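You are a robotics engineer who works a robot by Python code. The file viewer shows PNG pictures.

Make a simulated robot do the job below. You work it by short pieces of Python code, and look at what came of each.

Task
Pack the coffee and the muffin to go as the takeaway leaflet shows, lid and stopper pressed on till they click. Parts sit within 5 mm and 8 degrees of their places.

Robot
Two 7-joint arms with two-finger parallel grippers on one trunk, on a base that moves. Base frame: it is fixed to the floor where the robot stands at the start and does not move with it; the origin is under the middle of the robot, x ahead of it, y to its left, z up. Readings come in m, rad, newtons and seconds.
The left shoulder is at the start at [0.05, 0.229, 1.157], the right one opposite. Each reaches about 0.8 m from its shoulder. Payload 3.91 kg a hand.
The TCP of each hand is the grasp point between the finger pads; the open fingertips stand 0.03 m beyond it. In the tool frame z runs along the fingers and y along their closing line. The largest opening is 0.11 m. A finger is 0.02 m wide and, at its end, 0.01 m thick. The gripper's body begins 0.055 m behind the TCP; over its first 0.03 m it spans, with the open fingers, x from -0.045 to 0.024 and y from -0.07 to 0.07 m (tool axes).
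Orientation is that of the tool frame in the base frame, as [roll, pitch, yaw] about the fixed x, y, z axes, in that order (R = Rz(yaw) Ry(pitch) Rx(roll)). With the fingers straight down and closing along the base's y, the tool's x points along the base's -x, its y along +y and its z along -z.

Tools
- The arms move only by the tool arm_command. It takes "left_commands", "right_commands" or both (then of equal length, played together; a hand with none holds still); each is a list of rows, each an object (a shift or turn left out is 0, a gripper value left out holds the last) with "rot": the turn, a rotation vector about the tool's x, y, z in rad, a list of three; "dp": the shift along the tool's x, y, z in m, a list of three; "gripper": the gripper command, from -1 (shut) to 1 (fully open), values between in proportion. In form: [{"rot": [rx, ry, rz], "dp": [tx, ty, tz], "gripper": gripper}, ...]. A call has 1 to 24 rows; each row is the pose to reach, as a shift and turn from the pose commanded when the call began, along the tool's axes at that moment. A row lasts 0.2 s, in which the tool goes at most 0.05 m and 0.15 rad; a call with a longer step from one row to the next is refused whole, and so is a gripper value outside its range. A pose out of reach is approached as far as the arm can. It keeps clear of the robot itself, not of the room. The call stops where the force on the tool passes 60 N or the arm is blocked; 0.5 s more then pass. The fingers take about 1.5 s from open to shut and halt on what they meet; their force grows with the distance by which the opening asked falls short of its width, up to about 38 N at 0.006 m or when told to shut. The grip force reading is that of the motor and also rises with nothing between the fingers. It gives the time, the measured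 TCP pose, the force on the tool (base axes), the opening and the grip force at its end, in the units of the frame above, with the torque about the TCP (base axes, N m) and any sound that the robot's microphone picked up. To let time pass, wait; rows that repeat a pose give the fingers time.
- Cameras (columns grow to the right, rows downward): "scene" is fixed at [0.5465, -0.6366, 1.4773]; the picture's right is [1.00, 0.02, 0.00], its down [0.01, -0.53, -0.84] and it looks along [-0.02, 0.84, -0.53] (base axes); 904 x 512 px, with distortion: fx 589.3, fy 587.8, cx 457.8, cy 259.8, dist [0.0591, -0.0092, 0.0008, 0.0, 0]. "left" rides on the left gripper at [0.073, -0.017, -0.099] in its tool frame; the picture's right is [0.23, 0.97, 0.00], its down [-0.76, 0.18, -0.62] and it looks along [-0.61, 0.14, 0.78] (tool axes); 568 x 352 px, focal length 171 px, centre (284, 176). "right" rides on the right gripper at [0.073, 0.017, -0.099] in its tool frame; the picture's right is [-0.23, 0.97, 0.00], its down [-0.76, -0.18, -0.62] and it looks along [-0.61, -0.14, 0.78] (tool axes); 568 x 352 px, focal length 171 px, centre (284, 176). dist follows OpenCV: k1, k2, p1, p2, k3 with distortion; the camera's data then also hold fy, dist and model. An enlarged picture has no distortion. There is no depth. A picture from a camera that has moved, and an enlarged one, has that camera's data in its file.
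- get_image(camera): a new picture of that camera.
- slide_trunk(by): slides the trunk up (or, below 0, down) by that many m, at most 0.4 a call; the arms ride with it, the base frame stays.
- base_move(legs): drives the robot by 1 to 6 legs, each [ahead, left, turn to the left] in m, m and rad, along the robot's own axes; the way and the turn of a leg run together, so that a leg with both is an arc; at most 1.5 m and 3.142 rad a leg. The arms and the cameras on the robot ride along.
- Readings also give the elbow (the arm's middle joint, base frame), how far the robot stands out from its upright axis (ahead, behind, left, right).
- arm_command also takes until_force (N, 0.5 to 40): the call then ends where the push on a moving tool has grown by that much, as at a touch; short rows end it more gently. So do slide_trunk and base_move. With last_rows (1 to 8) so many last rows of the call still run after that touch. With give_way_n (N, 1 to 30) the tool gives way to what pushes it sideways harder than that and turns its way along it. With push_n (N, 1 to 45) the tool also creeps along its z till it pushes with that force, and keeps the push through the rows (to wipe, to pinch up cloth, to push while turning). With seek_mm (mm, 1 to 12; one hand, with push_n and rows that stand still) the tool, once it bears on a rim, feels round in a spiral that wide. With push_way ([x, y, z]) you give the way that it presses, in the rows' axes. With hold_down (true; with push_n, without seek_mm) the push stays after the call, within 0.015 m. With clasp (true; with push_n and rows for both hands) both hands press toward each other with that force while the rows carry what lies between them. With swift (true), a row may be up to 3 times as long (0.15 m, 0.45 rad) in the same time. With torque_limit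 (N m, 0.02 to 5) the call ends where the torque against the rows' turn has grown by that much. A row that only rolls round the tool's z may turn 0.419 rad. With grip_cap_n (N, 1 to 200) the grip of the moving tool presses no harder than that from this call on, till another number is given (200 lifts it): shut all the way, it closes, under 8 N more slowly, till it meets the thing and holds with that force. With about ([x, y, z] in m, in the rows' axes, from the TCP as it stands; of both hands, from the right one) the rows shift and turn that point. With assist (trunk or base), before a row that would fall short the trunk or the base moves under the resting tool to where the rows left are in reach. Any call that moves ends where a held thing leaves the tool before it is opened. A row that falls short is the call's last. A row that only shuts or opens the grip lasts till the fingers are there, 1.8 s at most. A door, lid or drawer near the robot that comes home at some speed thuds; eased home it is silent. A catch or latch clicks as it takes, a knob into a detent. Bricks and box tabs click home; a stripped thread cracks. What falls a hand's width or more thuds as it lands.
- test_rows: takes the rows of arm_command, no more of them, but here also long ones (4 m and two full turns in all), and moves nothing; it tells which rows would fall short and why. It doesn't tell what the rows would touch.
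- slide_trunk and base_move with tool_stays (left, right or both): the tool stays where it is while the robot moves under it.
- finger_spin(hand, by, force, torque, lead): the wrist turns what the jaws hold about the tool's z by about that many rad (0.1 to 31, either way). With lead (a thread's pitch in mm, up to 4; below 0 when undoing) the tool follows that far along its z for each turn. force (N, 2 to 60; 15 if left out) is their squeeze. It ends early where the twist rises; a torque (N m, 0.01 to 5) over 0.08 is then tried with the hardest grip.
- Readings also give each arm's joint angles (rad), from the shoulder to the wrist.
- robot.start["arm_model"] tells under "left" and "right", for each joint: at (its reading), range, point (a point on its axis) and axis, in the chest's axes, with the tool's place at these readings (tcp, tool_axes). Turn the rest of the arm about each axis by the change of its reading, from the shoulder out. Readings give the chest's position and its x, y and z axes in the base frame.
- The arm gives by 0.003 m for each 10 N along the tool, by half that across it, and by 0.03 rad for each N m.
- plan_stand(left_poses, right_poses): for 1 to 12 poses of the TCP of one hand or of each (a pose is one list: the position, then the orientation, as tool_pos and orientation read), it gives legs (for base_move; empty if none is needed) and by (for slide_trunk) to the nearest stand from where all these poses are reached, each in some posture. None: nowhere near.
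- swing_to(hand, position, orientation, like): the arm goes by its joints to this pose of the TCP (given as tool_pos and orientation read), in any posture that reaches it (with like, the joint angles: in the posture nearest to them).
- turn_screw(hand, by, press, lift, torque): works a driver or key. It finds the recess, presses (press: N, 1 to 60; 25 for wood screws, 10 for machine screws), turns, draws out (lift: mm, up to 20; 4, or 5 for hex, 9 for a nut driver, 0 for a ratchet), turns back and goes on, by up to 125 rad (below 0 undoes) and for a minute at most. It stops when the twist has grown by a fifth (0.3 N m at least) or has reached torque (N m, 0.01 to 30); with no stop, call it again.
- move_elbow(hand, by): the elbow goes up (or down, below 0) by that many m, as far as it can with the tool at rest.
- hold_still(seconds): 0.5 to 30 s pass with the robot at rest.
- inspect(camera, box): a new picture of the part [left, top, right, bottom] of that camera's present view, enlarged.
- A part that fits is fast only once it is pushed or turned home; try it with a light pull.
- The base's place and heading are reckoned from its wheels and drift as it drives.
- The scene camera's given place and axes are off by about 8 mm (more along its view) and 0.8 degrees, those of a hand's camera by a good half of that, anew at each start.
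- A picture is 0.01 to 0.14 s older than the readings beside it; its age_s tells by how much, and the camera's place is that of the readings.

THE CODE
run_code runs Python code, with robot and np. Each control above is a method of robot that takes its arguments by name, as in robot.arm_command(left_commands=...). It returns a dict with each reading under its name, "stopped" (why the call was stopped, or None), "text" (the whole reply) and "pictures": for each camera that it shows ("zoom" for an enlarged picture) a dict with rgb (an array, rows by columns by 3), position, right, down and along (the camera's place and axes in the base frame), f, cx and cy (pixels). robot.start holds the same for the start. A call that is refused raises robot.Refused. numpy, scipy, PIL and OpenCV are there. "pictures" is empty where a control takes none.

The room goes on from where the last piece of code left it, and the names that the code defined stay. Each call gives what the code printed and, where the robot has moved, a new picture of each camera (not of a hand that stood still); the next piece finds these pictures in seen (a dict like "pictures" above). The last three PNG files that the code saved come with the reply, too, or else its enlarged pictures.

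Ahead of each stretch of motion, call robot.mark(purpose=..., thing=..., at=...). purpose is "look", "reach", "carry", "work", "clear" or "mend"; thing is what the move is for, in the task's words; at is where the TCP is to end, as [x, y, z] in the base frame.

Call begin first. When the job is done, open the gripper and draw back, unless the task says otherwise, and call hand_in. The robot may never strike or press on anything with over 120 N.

Request:
begin()

```text
The code runs in /workdir/runs/start0.
t: 0.0
left_tool_pos: [0.4686, 0.2106, 1.1036]
left_orientation: [-3.141, 0.0, -3.141]
left_force: [-0.2, 0.2, -0.8]
left_moment: [-0.02, -0.01, -0.01]
left_width: 0.11
left_finger_force: 0.1
left_joint angles: [1.81, 0.771, -1.47, 1.662, -1.37, 1.82, -2.217]
left_elbow: [0.2779, 0.4304, 1.2168]
right_tool_pos: [0.4007, -0.1108, 1.1367]
right_orientation: [-3.141, 0.001, 3.139]
right_force: [0.9, -0.3, 0.5]
right_moment: [0.0, 0.0, 0.0]
right_width: 0.11
right_finger_force: 0.1
right_joint angles: [1.923, 0.59, -1.449, 1.813, -1.203, 1.798, -1.855]
right_elbow: [0.3002, -0.3863, 1.2526]
trunk travel left (down, up): [-0.377, 0.126]
robot x, y, heading: [0.0004, 0.0022, 0.003]
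stands out: [0.517, 0.295, 0.496, 0.446]
chest position: [0.0004, -0.0, 1.1574]
chest axes: [[1.0, 0.0, 0.0], [0.0, 1.0, 0.0], [0.0, 0.0, 1.0]]
at 0 s; pictures: scene, right, left
```

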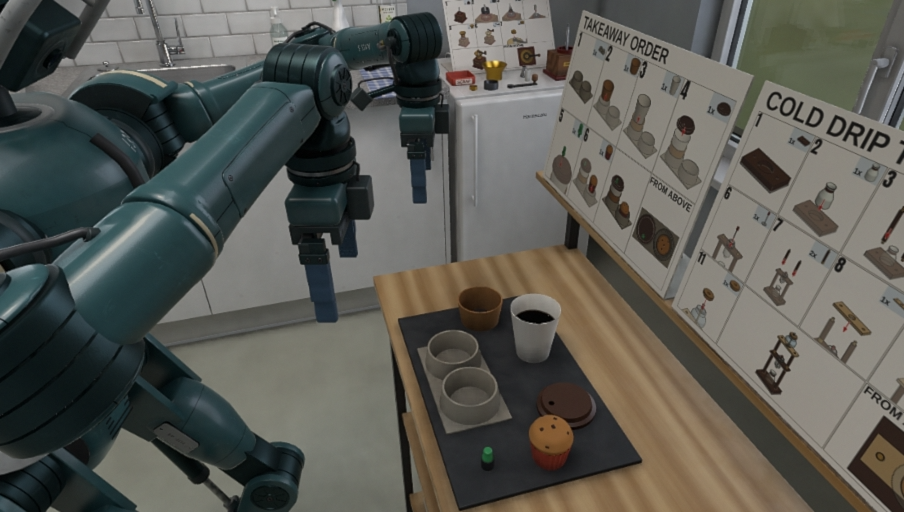

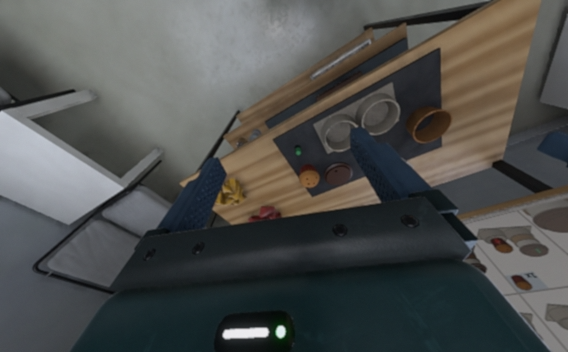

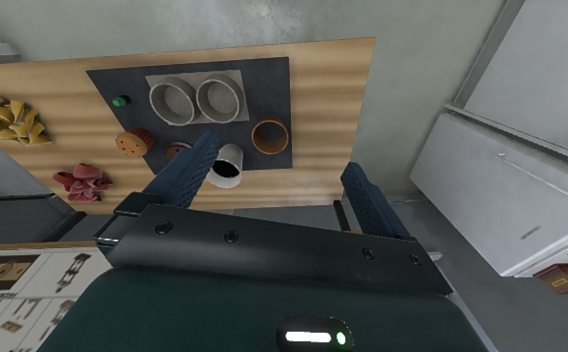

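```python
from PIL import Image
import json
def save(p,name,scale=1):
    im=Image.fromarray(p['rgb'])
    if scale!=1: im=im.resize((int(im.width*scale),int(im.height*scale)),Image.LANCZOS)
    im.save(name)
print(robot.start.keys())
r=robot.inspect(camera='scene',box=[530,0,770,300]); print(r['text']); z=r['pictures']['zoom']; print({k:v for k,v in z.items() if k!='rgb'}, z['rgb'].shape); save(z,'a.png')
r=robot.inspect(camera='scene',box=[390,270,650,512]); save(r['pictures']['zoom'],'b.png')
```

```text
dict_keys(['stopped', 'text', 't', 'left_tool_pos', 'left_orientation', 'left_force', 'left_moment', 'left_width', 'left_finger_force', 'left_joint angles', 'left_elbow', 'right_tool_pos', 'right_orientation', 'right_force', 'right_moment', 'right_width', 'right_finger_force', 'right_joint angles', 'right_elbow', 'trunk travel left (down, up)', 'robot x, y, heading', 'stands out', 'chest position', 'chest axes', 'pictures', 'arm_model'])
1.72 times; it has an f, cx and cy of its own
{'position': array([ 0.5465, -0.6366,  1.4773]), 'right': array([0.9998, 0.0188, 0.    ]), 'down': array([ 0.01  , -0.5346, -0.845 ]), 'along': array([-0.0159,  0.8449, -0.5347]), 'f': 1014.6, 'cx': 125.9, 'cy': 443.6, 'age_s': 0.054} (513, 904, 3)
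at 0 s; pictures: a.png, b.png
```

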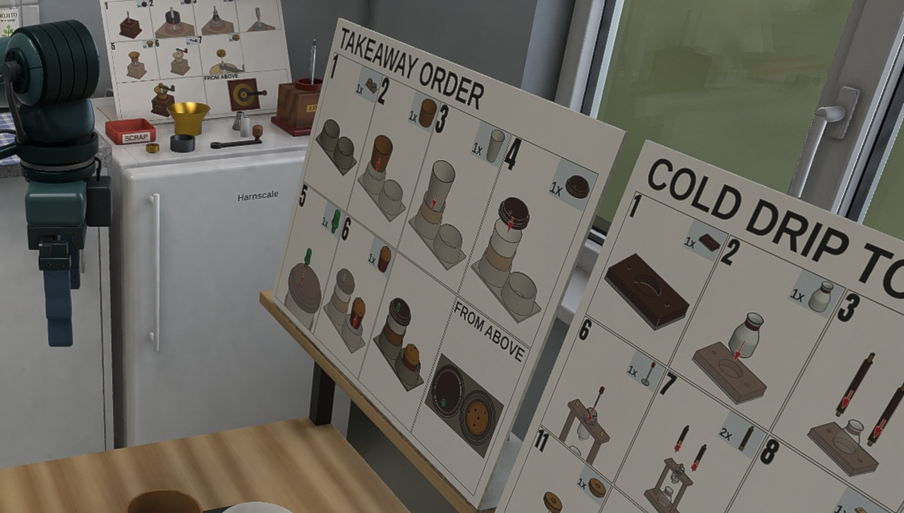

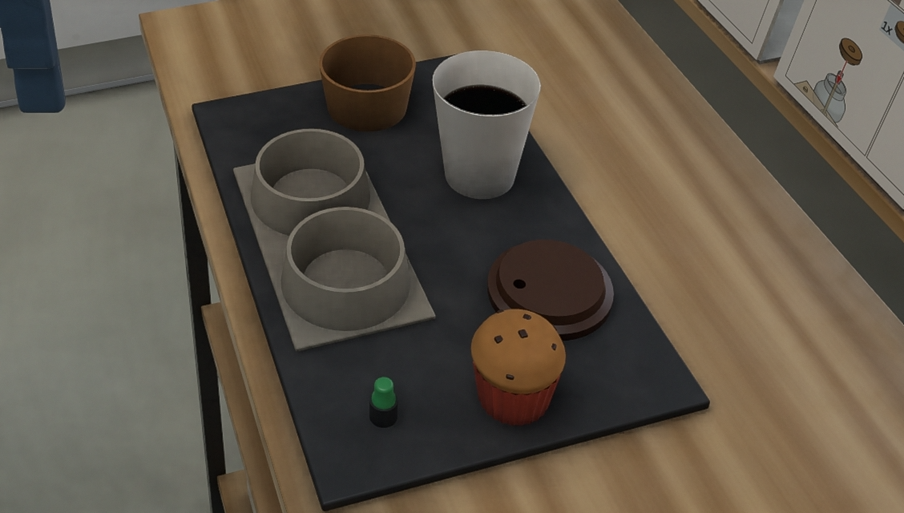

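```python
import cv2
Z={}
for n,b in {'a':[555,25,665,125],'b':[615,55,745,195],'c':[535,105,645,235]}.items():
    r=robot.inspect(camera='scene',box=b); Z[n]=r['pictures']['zoom']; save(Z[n],n+'.png'); print(r['text'])
```

```text
5.17 times; it has an f, cx and cy of its own
3.69 times; it has an f, cx and cy of its own
3.95 times; it has an f, cx and cy of its own
at 0 s; pictures: a.png, b.png, c.png
```

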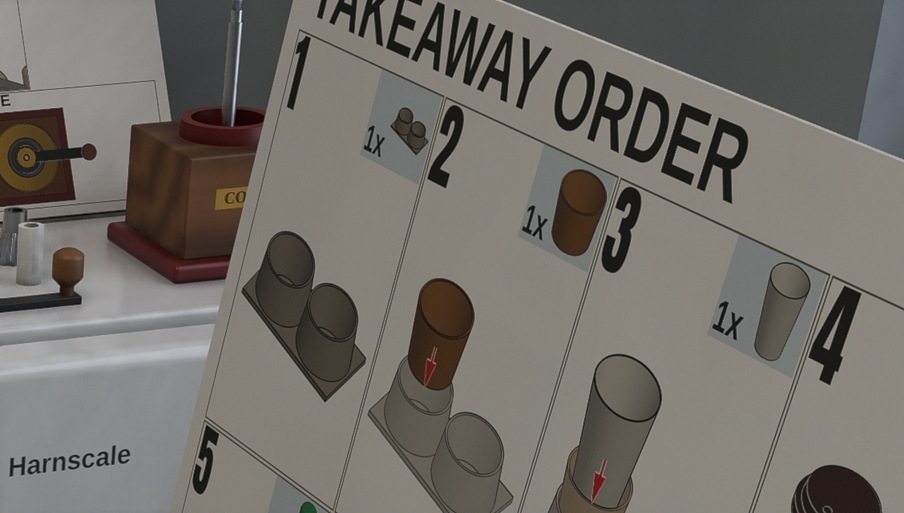

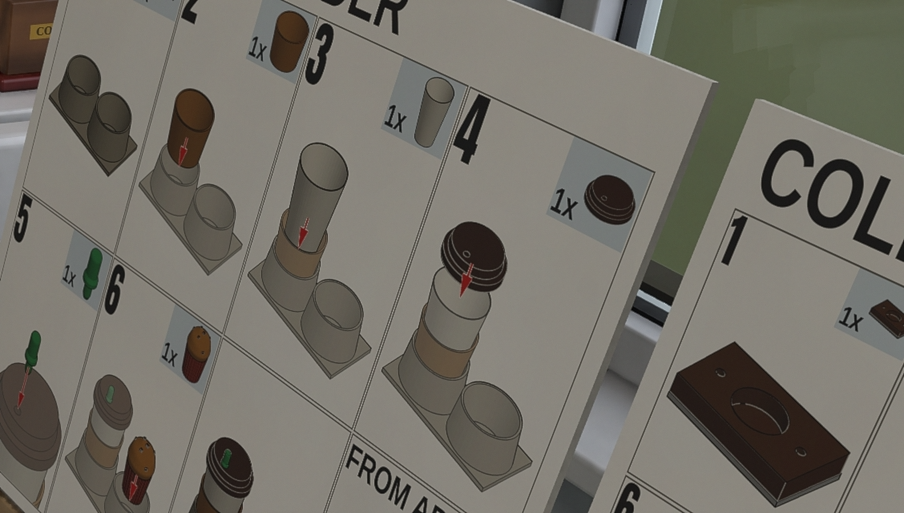

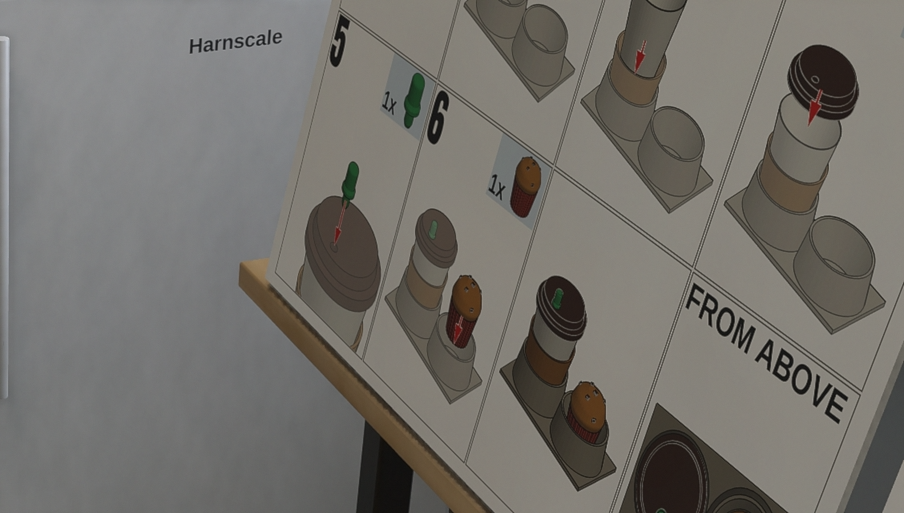

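```python
S0=robot.start['pictures']['scene']
print({k:v for k,v in S0.items() if k!='rgb'})
def ray(p,u,v):
    if 'dist' in p and p.get('dist') is not None:
        K=np.array([[p['f'],0,p['cx']],[0,p.get('fy',p['f']),p['cy']],[0,0,1]])
        x,y=cv2.undistortPoints(np.array([[[u,v]]],float),K,np.array(p['dist'],float))[0,0]
    else:
        x=(u-p['cx'])/p['f']; y=(v-p['cy'])/p['f']
    d=np.array(p['along'])+x*np.array(p['right'])+y*np.array(p['down'])
    return np.array(p['position'],float), d/np.linalg.norm(d)
def proj(p,X):
    X=np.atleast_2d(X)-np.array(p['position'])
    zz=X@np.array(p['along']); x=X@np.array(p['right'])/zz; y=X@np.array(p['down'])/zz
    fy=p['f']
    if 'dist' in p and p.get('dist') is not None:
        k1,k2,p1,p2,k3=p['dist']; r2=x*x+y*y; c=1+k1*r2+k2*r2**2+k3*r2**3
        x,y=x*c+2*p1*x*y+p2*(r2+2*x*x), y*c+p1*(r2+2*y*y)+2*p2*x*y
        fy=p.get('fy',fy)
    return np.stack([x*p['f']+p['cx'],y*fy+p['cy']],1)
def hit(p,u,v,z):
    o,d=ray(p,u,v); return o+d*(z-o[2])/d[2]
def tri(rs):
    A=np.zeros((3,3));b=np.zeros(3)
    for o,d in rs:
        M=np.eye(3)-np.outer(d,d);A+=M;b+=M@o
    X=np.linalg.solve(A,b)
    return X,[np.linalg.norm(np.cross(X-o,d)) for o,d in rs]
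za=robot.inspect(camera='scene',box=[530,0,770,300])['pictures']['zoom']
# frame corners in za
cs=[(336,55),(599,173),(471,494),(276,295)]
ds=[ray(za,*c)[1] for c in cs]
# parallelogram: a0 d0 + a2 d2 = a1 d1 + a3 d3
a=np.linalg.solve(np.stack([ds[1],-ds[2],ds[3]],1),ds[0])
P=[ds[0],a[0]*ds[1],a[1]*ds[2],a[2]*ds[3]]
ex=P[1]-P[0];ey=P[3]-P[0];print(ex,ey,np.linalg.norm(ex),np.linalg.norm(ey))
W=1500;H=int(W*np.linalg.norm(ey)/np.linalg.norm(ex))
uu,vv=np.meshgrid(np.linspace(-.02,1.02,W),np.linspace(-.02,1.02,H))
X=za['position']+P[0]+uu.reshape(-1,1)*ex+vv.reshape(-1,1)*ey
out=np.zeros((H,W,3),np.uint8)
for y0 in range(10,290,70):
  for x0 in (535,640):
    t=robot.inspect(camera='scene',box=[x0,y0,x0+150,y0+85])['pictures']['zoom']
    uv=proj(t,X).reshape(H,W,2).astype(np.float32)
    m=(uv[...,0]>2)&(uv[...,0]<t['rgb'].shape[1]-3)&(uv[...,1]>2)&(uv[...,1]<t['rgb'].shape[0]-3)
    w=cv2.remap(t['rgb'],uv[...,0],uv[...,1],cv2.INTER_CUBIC); out[m]=w[m]
out=np.clip(out*1.6,0,255).astype(np.uint8)
Image.fromarray(out).save('leaf.png'); leaf=out
```

```text
{'position': array([ 0.5465, -0.6366,  1.4773]), 'right': array([0.9998, 0.0188, 0.    ]), 'down': array([ 0.01  , -0.5346, -0.845 ]), 'along': array([-0.0159,  0.8449, -0.5347]), 'f': 589.3, 'cx': 457.8, 'cy': 259.8, 'fy': 587.8, 'dist': array([ 0.0591, -0.0092,  0.0008,  0.    ,  0.    ]), 'model': 'radial', 'age_s': 0.054}
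[ 0.10201084 -0.35671145  0.00434153] [-0.03646479 -0.0064853  -0.23229118] 0.3710365423218912 0.23522527894964435
at 0 s; pictures: leaf.png
```

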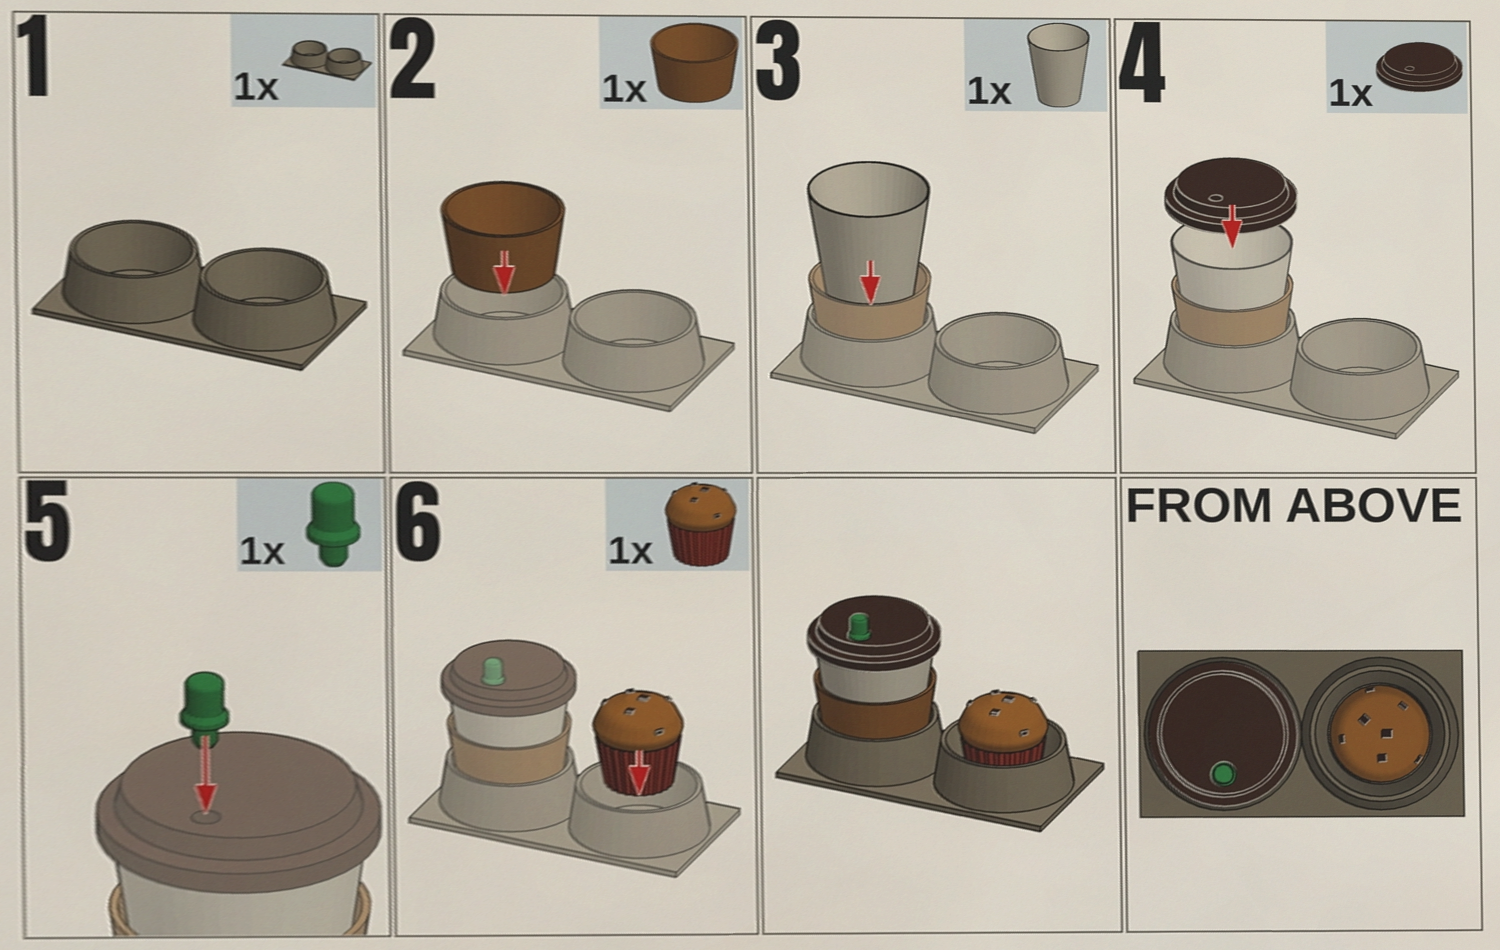

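```python
Z={}
Z['s1']=robot.inspect(camera='scene',box=[400,320,540,440])['pictures']['zoom']
Z['s2']=robot.inspect(camera='scene',box=[440,278,590,368])['pictures']['zoom']
Z['s3']=robot.inspect(camera='scene',box=[465,375,615,480])['pictures']['zoom']
for n in Z: save(Z[n],n+'.png',1.5)
```

```text
at 0 s; pictures: s1.png, s2.png, s3.png
```

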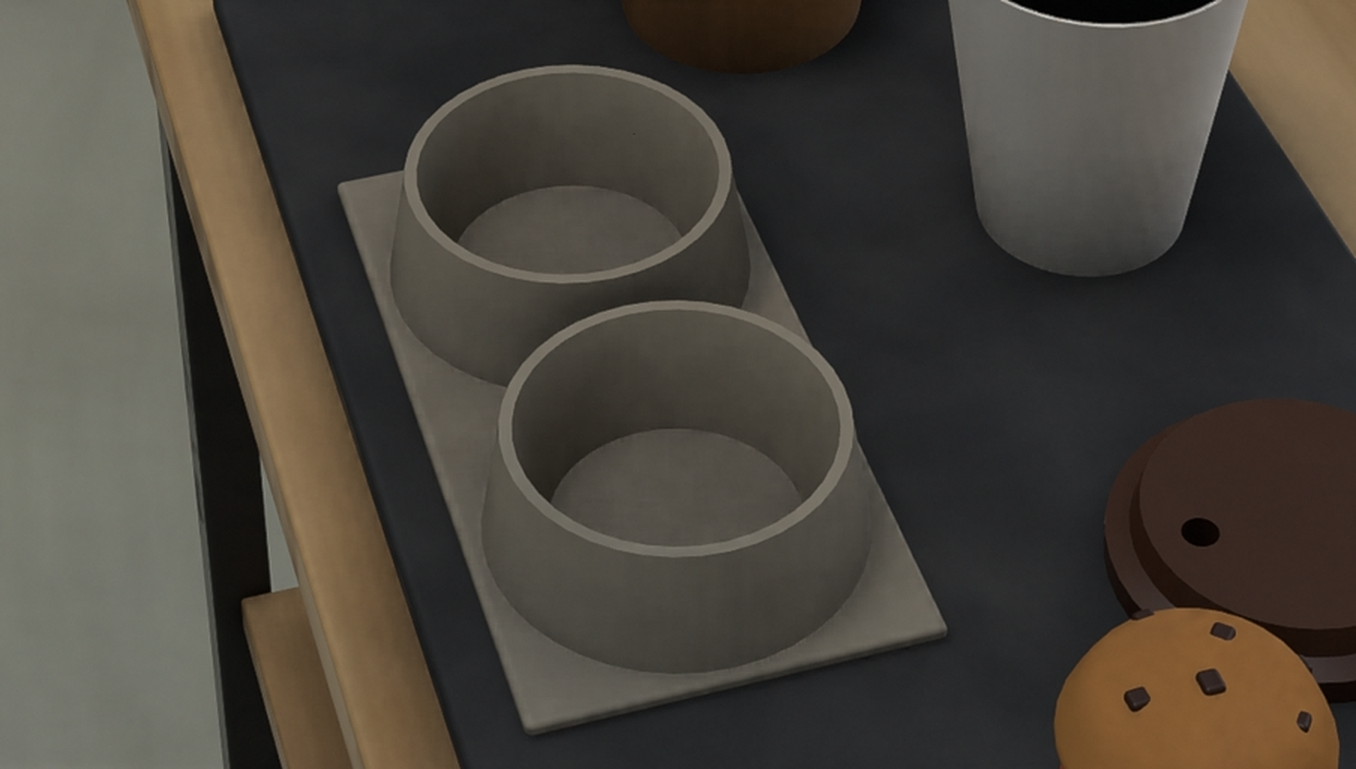

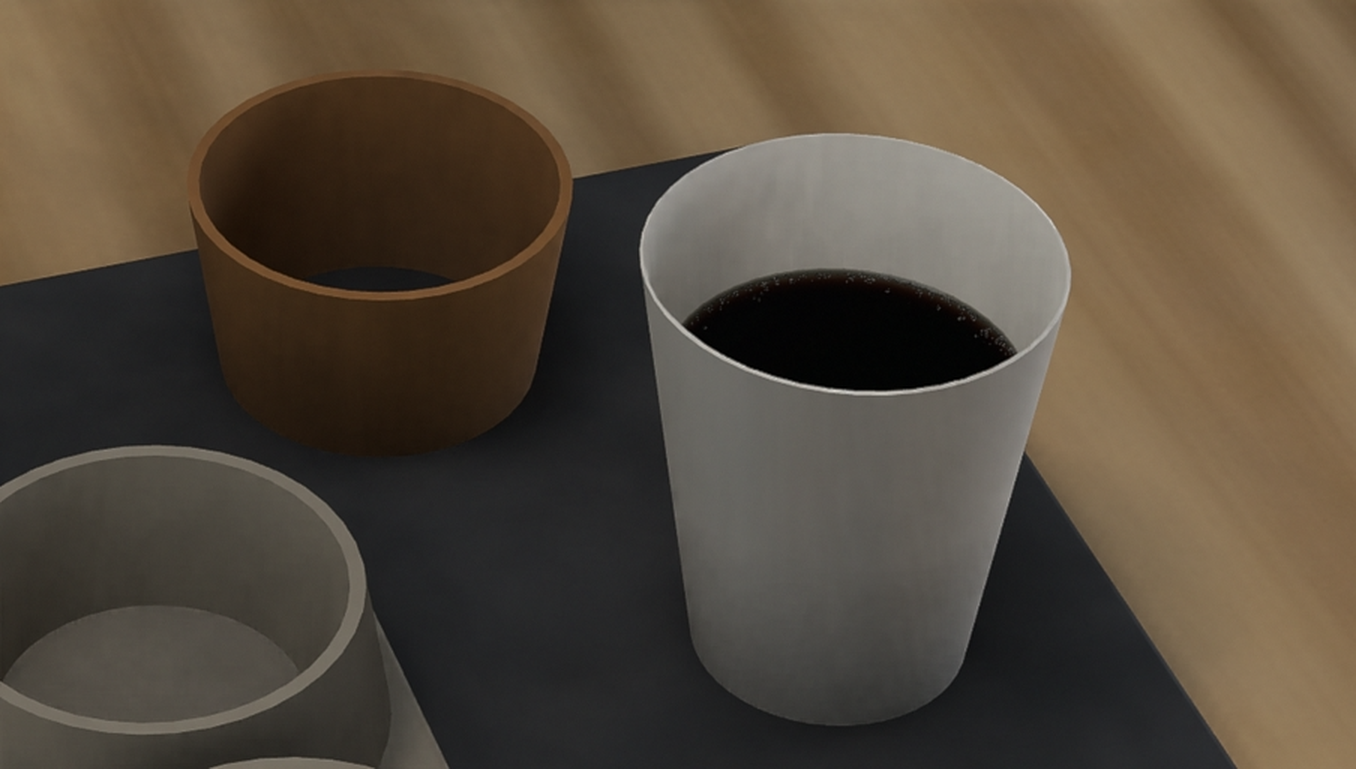

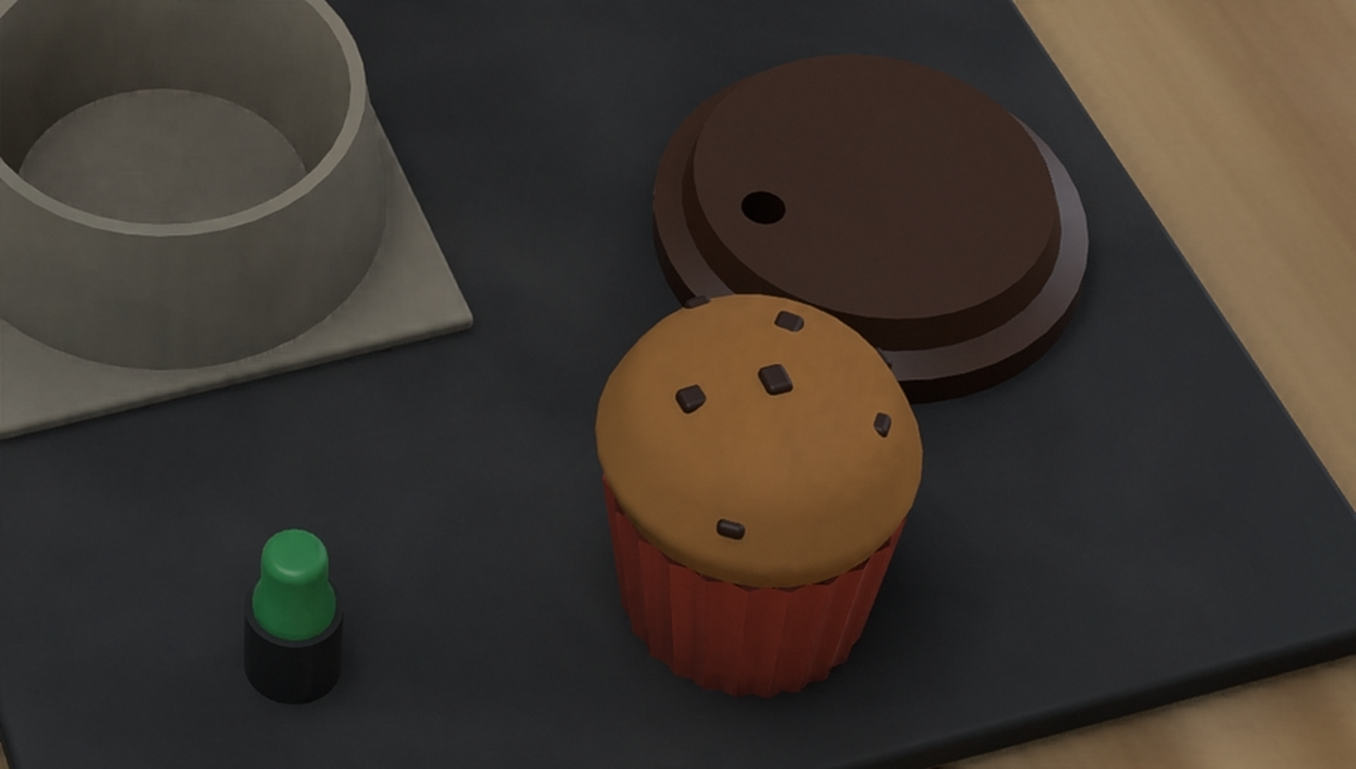

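```python
Z['l1']=robot.inspect(camera='left',box=[80,50,310,195])['pictures']['zoom']
Z['r1']=robot.inspect(camera='right',box=[260,40,470,205])['pictures']['zoom']
for n in ['l1','r1']: save(Z[n],n+'.png',1.5); print({k:v for k,v in Z[n].items() if k!='rgb'},Z[n]['rgb'].shape)
print(robot.start['arm_model'])
```

```text
{'position': array([0.3966, 0.1935, 1.2   ]), 'right': array([-2.290e-01,  9.734e-01, -1.000e-04]), 'down': array([0.7607, 0.179 , 0.6239]), 'along': array([ 0.6074,  0.1428, -0.7815]), 'f': 415.3, 'cx': 500.1, 'cy': 305.9, 'age_s': 0.046} (352, 568, 3)
{'position': array([ 0.3287, -0.0928,  1.2364]), 'right': array([2.293e-01, 9.734e-01, 9.000e-04]), 'down': array([ 0.761 , -0.1797,  0.6234]), 'along': array([ 0.6069, -0.1422, -0.7819]), 'f': 365.0, 'cx': 111.2, 'cy': 290.1, 'age_s': 0.033} (352, 568, 3)
{'left': {'at': [1.80956, 0.77126, -1.46869, 1.6612, -1.37043, 1.81968, -2.21604], 'range': [[-1.15192, 2.96706], [-0.40143, 2.56563], [-2.56563, 2.56563], [0.03491, 2.51327], [-2.86234, 2.86234], [-2.00713, 2.00713], [-3.00197, 3.00197]], 'point': [[0.05, 0.1646, 0.0], [0.05, 0.229, 0.0], [0.1148, 0.2938, 0.0158], [0.279, 0.4308, 0.0578], [0.3501, 0.3692, 0.0854], [0.4692, 0.2114, 0.1357], [0.4692, 0.2114, 0.0807]], 'axis': [[0.0, -1.0, 0.0], [-0.2365, 0.0, 0.9716], [-0.6967, -0.697, -0.1696], [0.3043, -0.0731, -0.9498], [-0.5841, 0.7733, -0.2466], [0.798, 0.6026, -0.0002], [0.0, 0.0004, 1.0]], 'slides': [False, False, False, False, False, False, False], 'tcp': [0.4692, 0.2113, -0.0543], 'tool_axes': [[-1.0, -0.0016, 0.0], [-0.0016, 1.0, -0.0004], [0.0, -0.0004, -1.0]]}, 'right': {'at': [1.92283, 0.5901, -1.4488, 1.81305, -1.20236, 1.79821, -1.85546], 'range': [[-1.15192, 2.96706], [-0.40143, 2.56563], [-2.56563, 2.56563], [0.03491, 2.51327], [-2.86234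, 2.86234], [-2.00713, 2.00713], [-3.00197, 3.00197]], 'point': [[0.05, -0.1646, 0.0], [0.05, -0.229, 0.0], [0.1225, -0.2807, 0.0266], [0.3013, -0.385, 0.0949], [0.3452, -0.3022, 0.1237], [0.4014, -0.1116, 0.17], [0.4014, -0.1115, 0.115]], 'axis': [[0.0, -1.0, 0.0], [0.3448, 0.0, -0.9387], [0.78, -0.5564, 0.2865], [-0.4058, -0.1011, 0.9083], [0.2754, 0.9342, 0.227], [-0.9592, 0.2829, -0.0005], [0.0009, 0.0014, -1.0]], 'slides': [False, False, False, False, False, False, False], 'tcp': [0.4015, -0.1113, -0.02], 'tool_axes': [[-1.0, 0.0021, -0.0009], [0.0021, 1.0, 0.0014], [0.0009, 0.0014, -1.0]]}}
at 0 s; pictures: l1.png, r1.png
```

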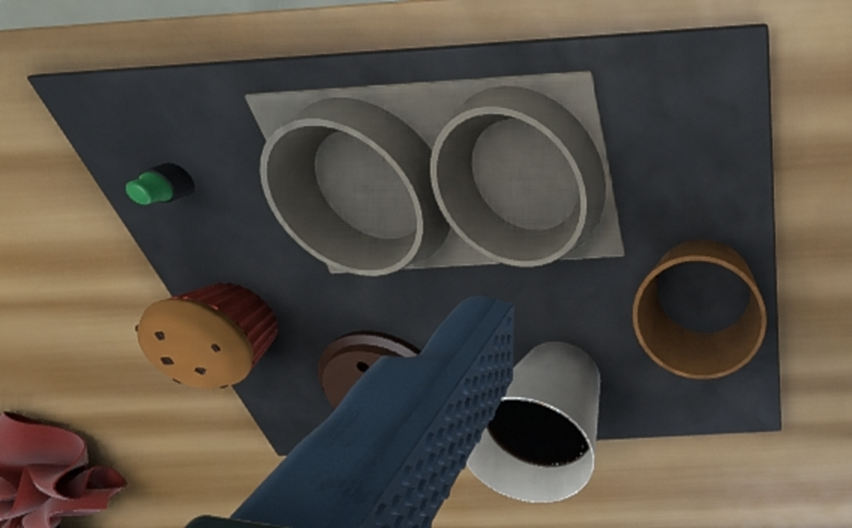

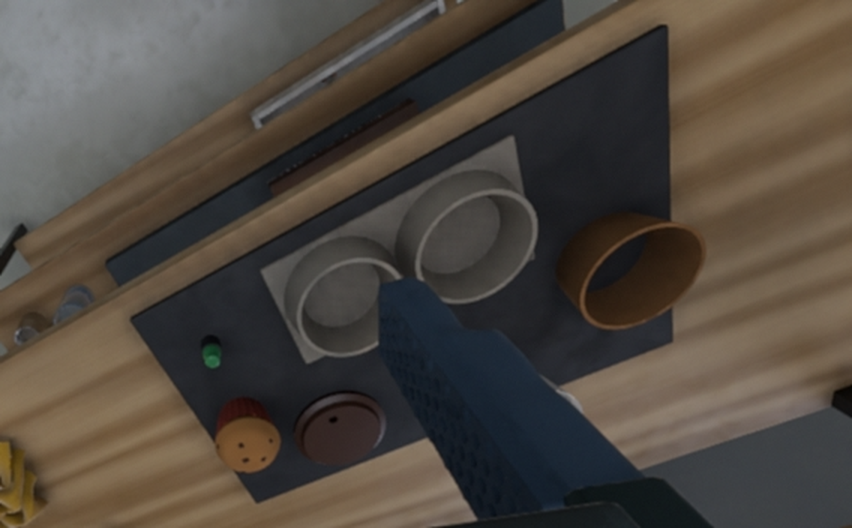

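```python
def R15(n,u,v): return ray(Z[n],(u+.5)/1.5-.5,(v+.5)/1.5-.5)
Z['s0']=robot.inspect(camera='scene',box=[390,270,650,512])['pictures']['zoom']
pts={
'carFL':[R15('s1',338,185),R15('l1',590,72),R15('r1',513,136)],
'carFR':[R15('s1',527,729),R15('l1',245,95),R15('r1',261,271)],
'carBR':[R15('s1',947,628),R15('l1',330,272),R15('r1',306,363)],
'stop':[R15('s3',294,553),R15('l1',138,192),R15('r1',212,361)],
'hole':[R15('s3',763,207),R15('l1',363,367),R15('r1',333,420)],
'matFL':[ray(Z['s0'],192,103),R15('l1',767,26),R15('r1',666,27)],
'matFR':[ray(Z['s0'],324,505),R15('l1',28,77),R15('r1',131,319)],
'matBR':[ray(Z['s0'],709,402),R15('l1',280,455),R15('r1',256,502)],
}
for k,v in pts.items():
    X,e=tri(v); print(k,X.round(4),np.round(e,4),'lr',tri(v[1:])[0].round(4),'sl',tri(v[:2])[0].round(4))
```

```text
carFL [0.4596 0.1226 0.8157] [0.0044 0.0013 0.0049] lr [0.4578 0.1218 0.8142] sl [0.4618 0.1223 0.818 ]
carFR [ 0.5147 -0.0578  0.8148] [0.0051 0.0016 0.004 ] lr [ 0.5123 -0.0587  0.8145] sl [ 0.5164 -0.0577  0.8164]
carBR [ 0.6089 -0.0295  0.8164] [0.0061 0.0021 0.0049] lr [ 0.6054 -0.0304  0.8165] sl [ 0.6106 -0.0297  0.8188]
stop [ 0.571  -0.1093  0.8421] [0.0057 0.002  0.004 ] lr [ 0.5682 -0.1102  0.8415] sl [ 0.5725 -0.1089  0.8438]
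hole [ 0.6678 -0.0118  0.8297] [0.0057 0.0022 0.0045] lr [ 0.6639 -0.0125  0.8304] sl [ 0.6692 -0.0123  0.8321]
matFL [0.4182 0.2083 0.8129] [0.0042 0.0016 0.0053] lr [0.4169 0.2084 0.8087] sl [0.4207 0.2077 0.8162]
matFR [ 0.5342 -0.1715  0.8098] [0.0061 0.0025 0.0045] lr [ 0.5304 -0.1713  0.8114] sl [ 0.5362 -0.1717  0.8117]
matBR [ 0.7801 -0.0966  0.8121] [0.0069 0.0028 0.006 ] lr [ 0.7737 -0.0965  0.8139] sl [ 0.7815 -0.0973  0.8155]
at 0 s; pictures: 021_zoom.png
```

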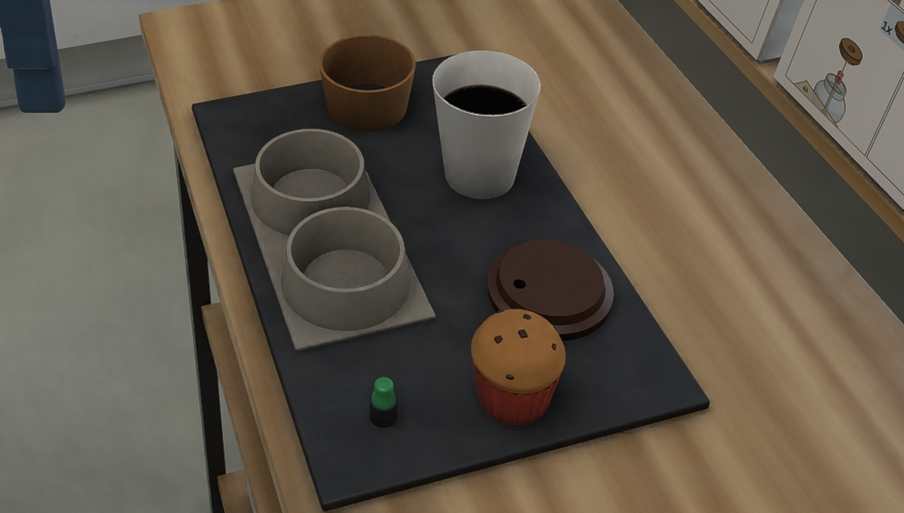

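```python
Z['sfr']=robot.inspect(camera='scene',box=[260,225,410,330])['pictures']['zoom']
Z['sfl']=robot.inspect(camera='scene',box=[350,125,500,210])['pictures']['zoom']
def saveb(p,name,scale=1.5,g=0.7):
    a=(255*(p['rgb']/255.)**g).astype(np.uint8)
    im=Image.fromarray(a); im=im.resize((int(im.width*scale),int(im.height*scale)),Image.LANCZOS); im.save(name)
saveb(Z['sfr'],'a.png');saveb(Z['sfl'],'b.png')
Z['l0']=robot.start['pictures']['left'];Z['r0']=robot.start['pictures']['right']
a=np.vstack([Z['l0']['rgb'][100:280,90:480],Z['r0']['rgb'][100:280,90:480]])
Image.fromarray((255*(a/255.)**.6).astype(np.uint8)).resize((390*3,360*3),Image.LANCZOS).save('c.png')
```

```text
at 0 s; pictures: a.png, b.png, c.png
```

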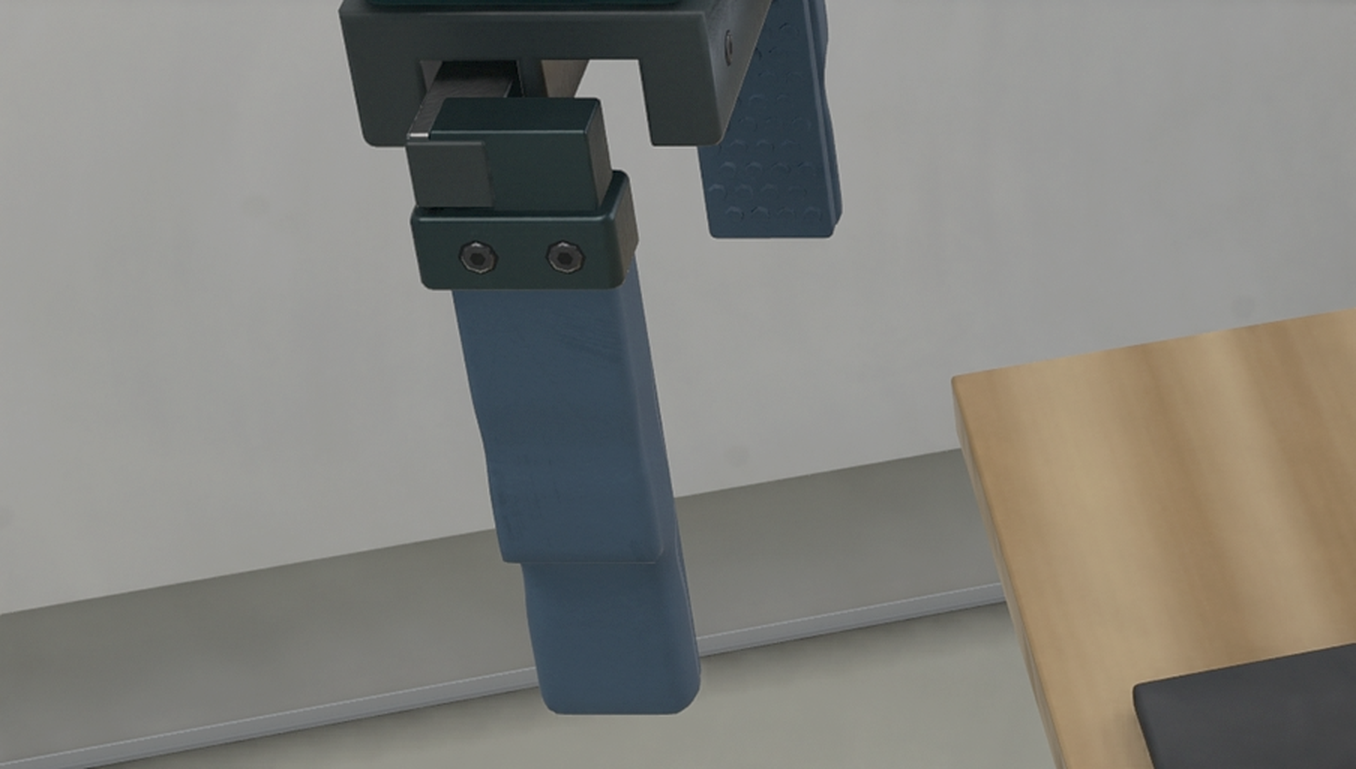

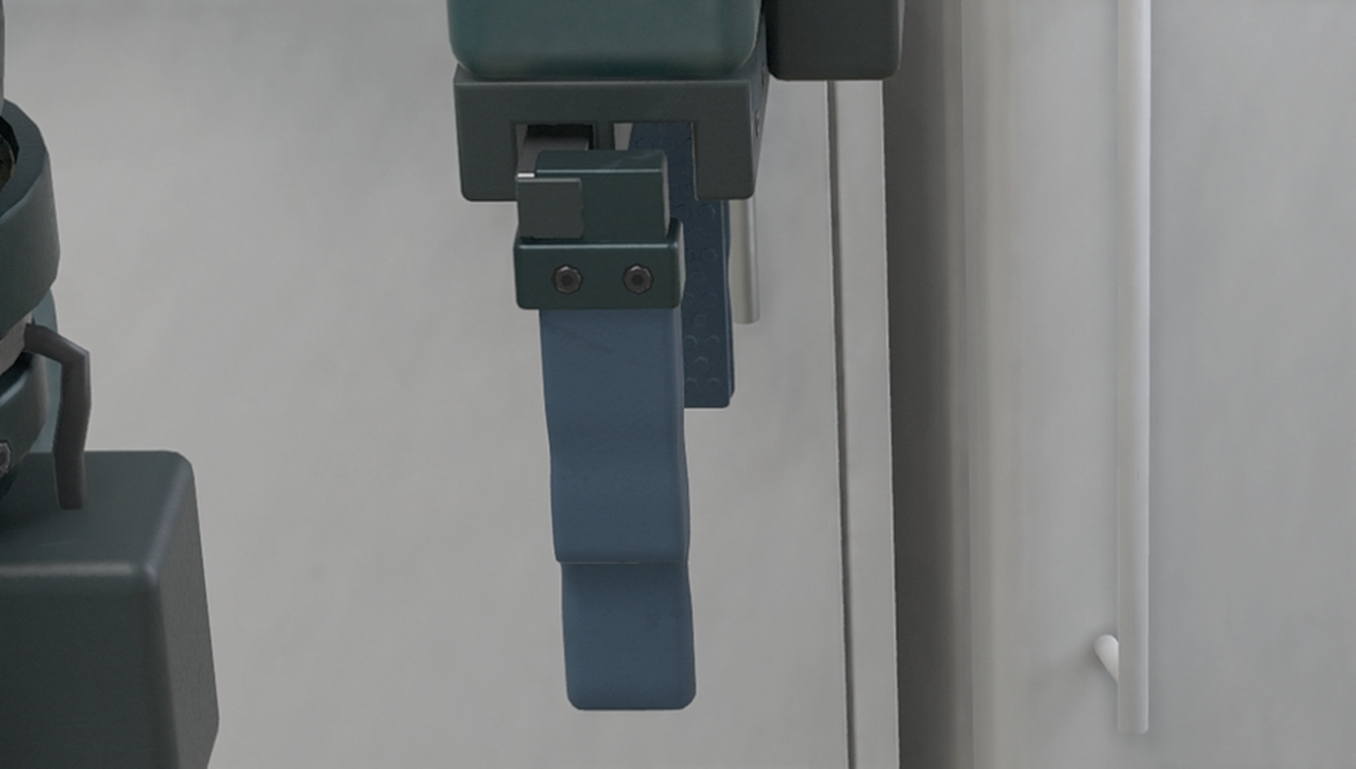

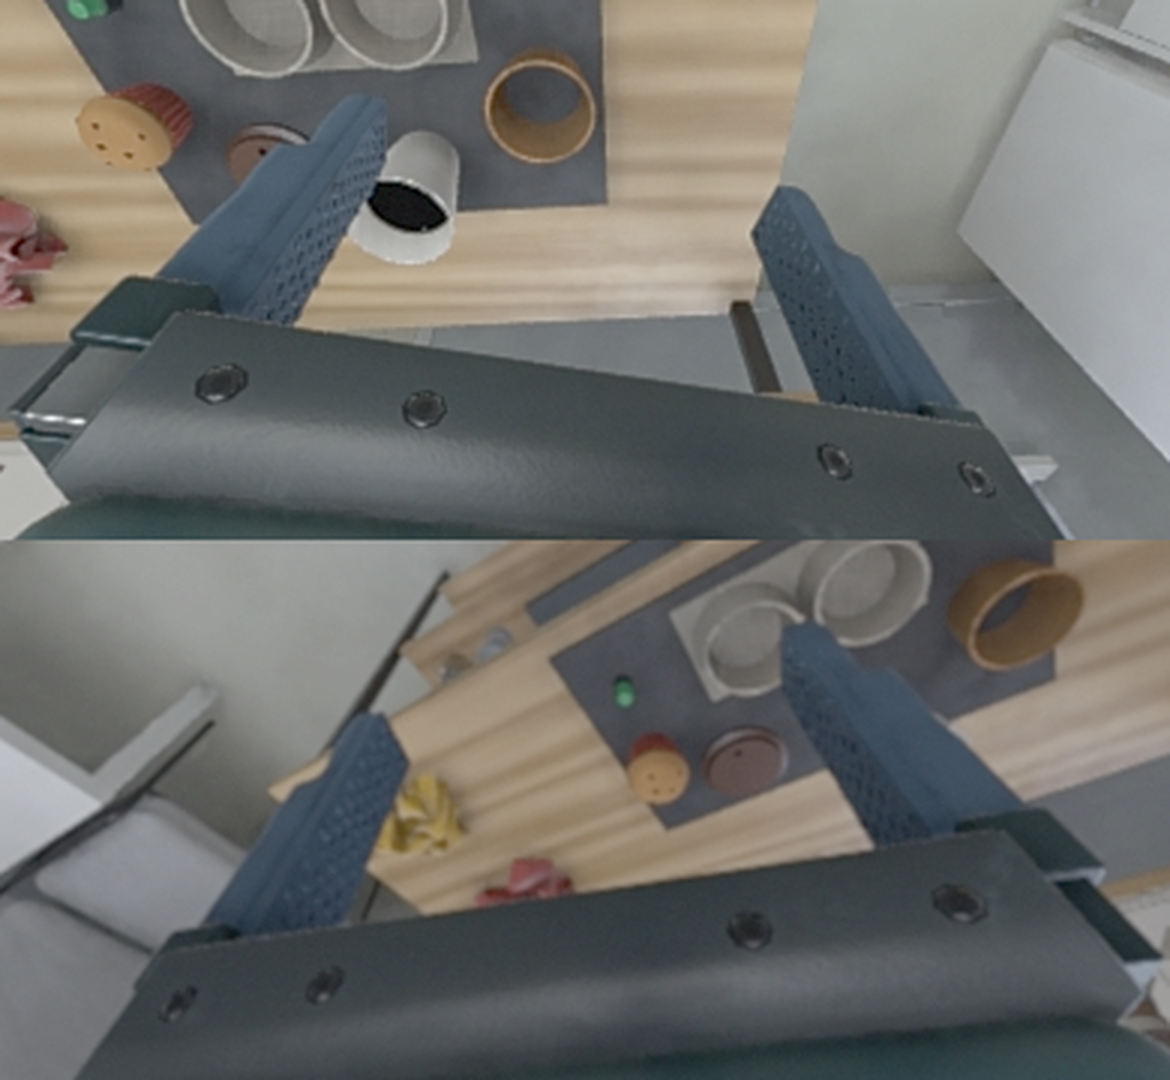

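```python
from scipy.spatial.transform import Rotation as Rot
from PIL import ImageDraw
st=robot.start
def pose(r,h): return np.array(r[h+'_tool_pos'],float), Rot.from_euler('xyz',r[h+'_orientation']).as_matrix()
print(st['left_orientation'],st['left_tool_pos'])
tiles=[]
for h,bs in (('left',[[165,120,260,179],[310,150,405,209]]),('right',[[165,145,260,204],[310,115,405,174]])):
    p,R=pose(st,h);row=[]
    for i,b in enumerate(bs):
        t=robot.inspect(camera=h,box=b)['pictures']['zoom'];Z[h[0]+'f%d'%i]=t
        im=Image.fromarray((255*(t['rgb']/255.)**.6).astype(np.uint8));d=ImageDraw.Draw(im)
        for s in (-1,1):
            for q in ([.01,.055,.03],[-.01,.055,.03],[.01,.065,.03],[.01,.055,0],[-.01,.055,0]):
                u,v=proj(t,p+R@(np.array(q)*[1,s,1]))[0];d.ellipse([u-2,v-2,u+2,v+2],fill='red')
        row.append(np.array(im))
    tiles.append(np.hstack(row))
Image.fromarray(np.vstack(tiles)).save('a.png')
```

```text
[-3.141, 0.0, -3.141] [0.4686, 0.2106, 1.1036]
at 0 s; pictures: a.png
```

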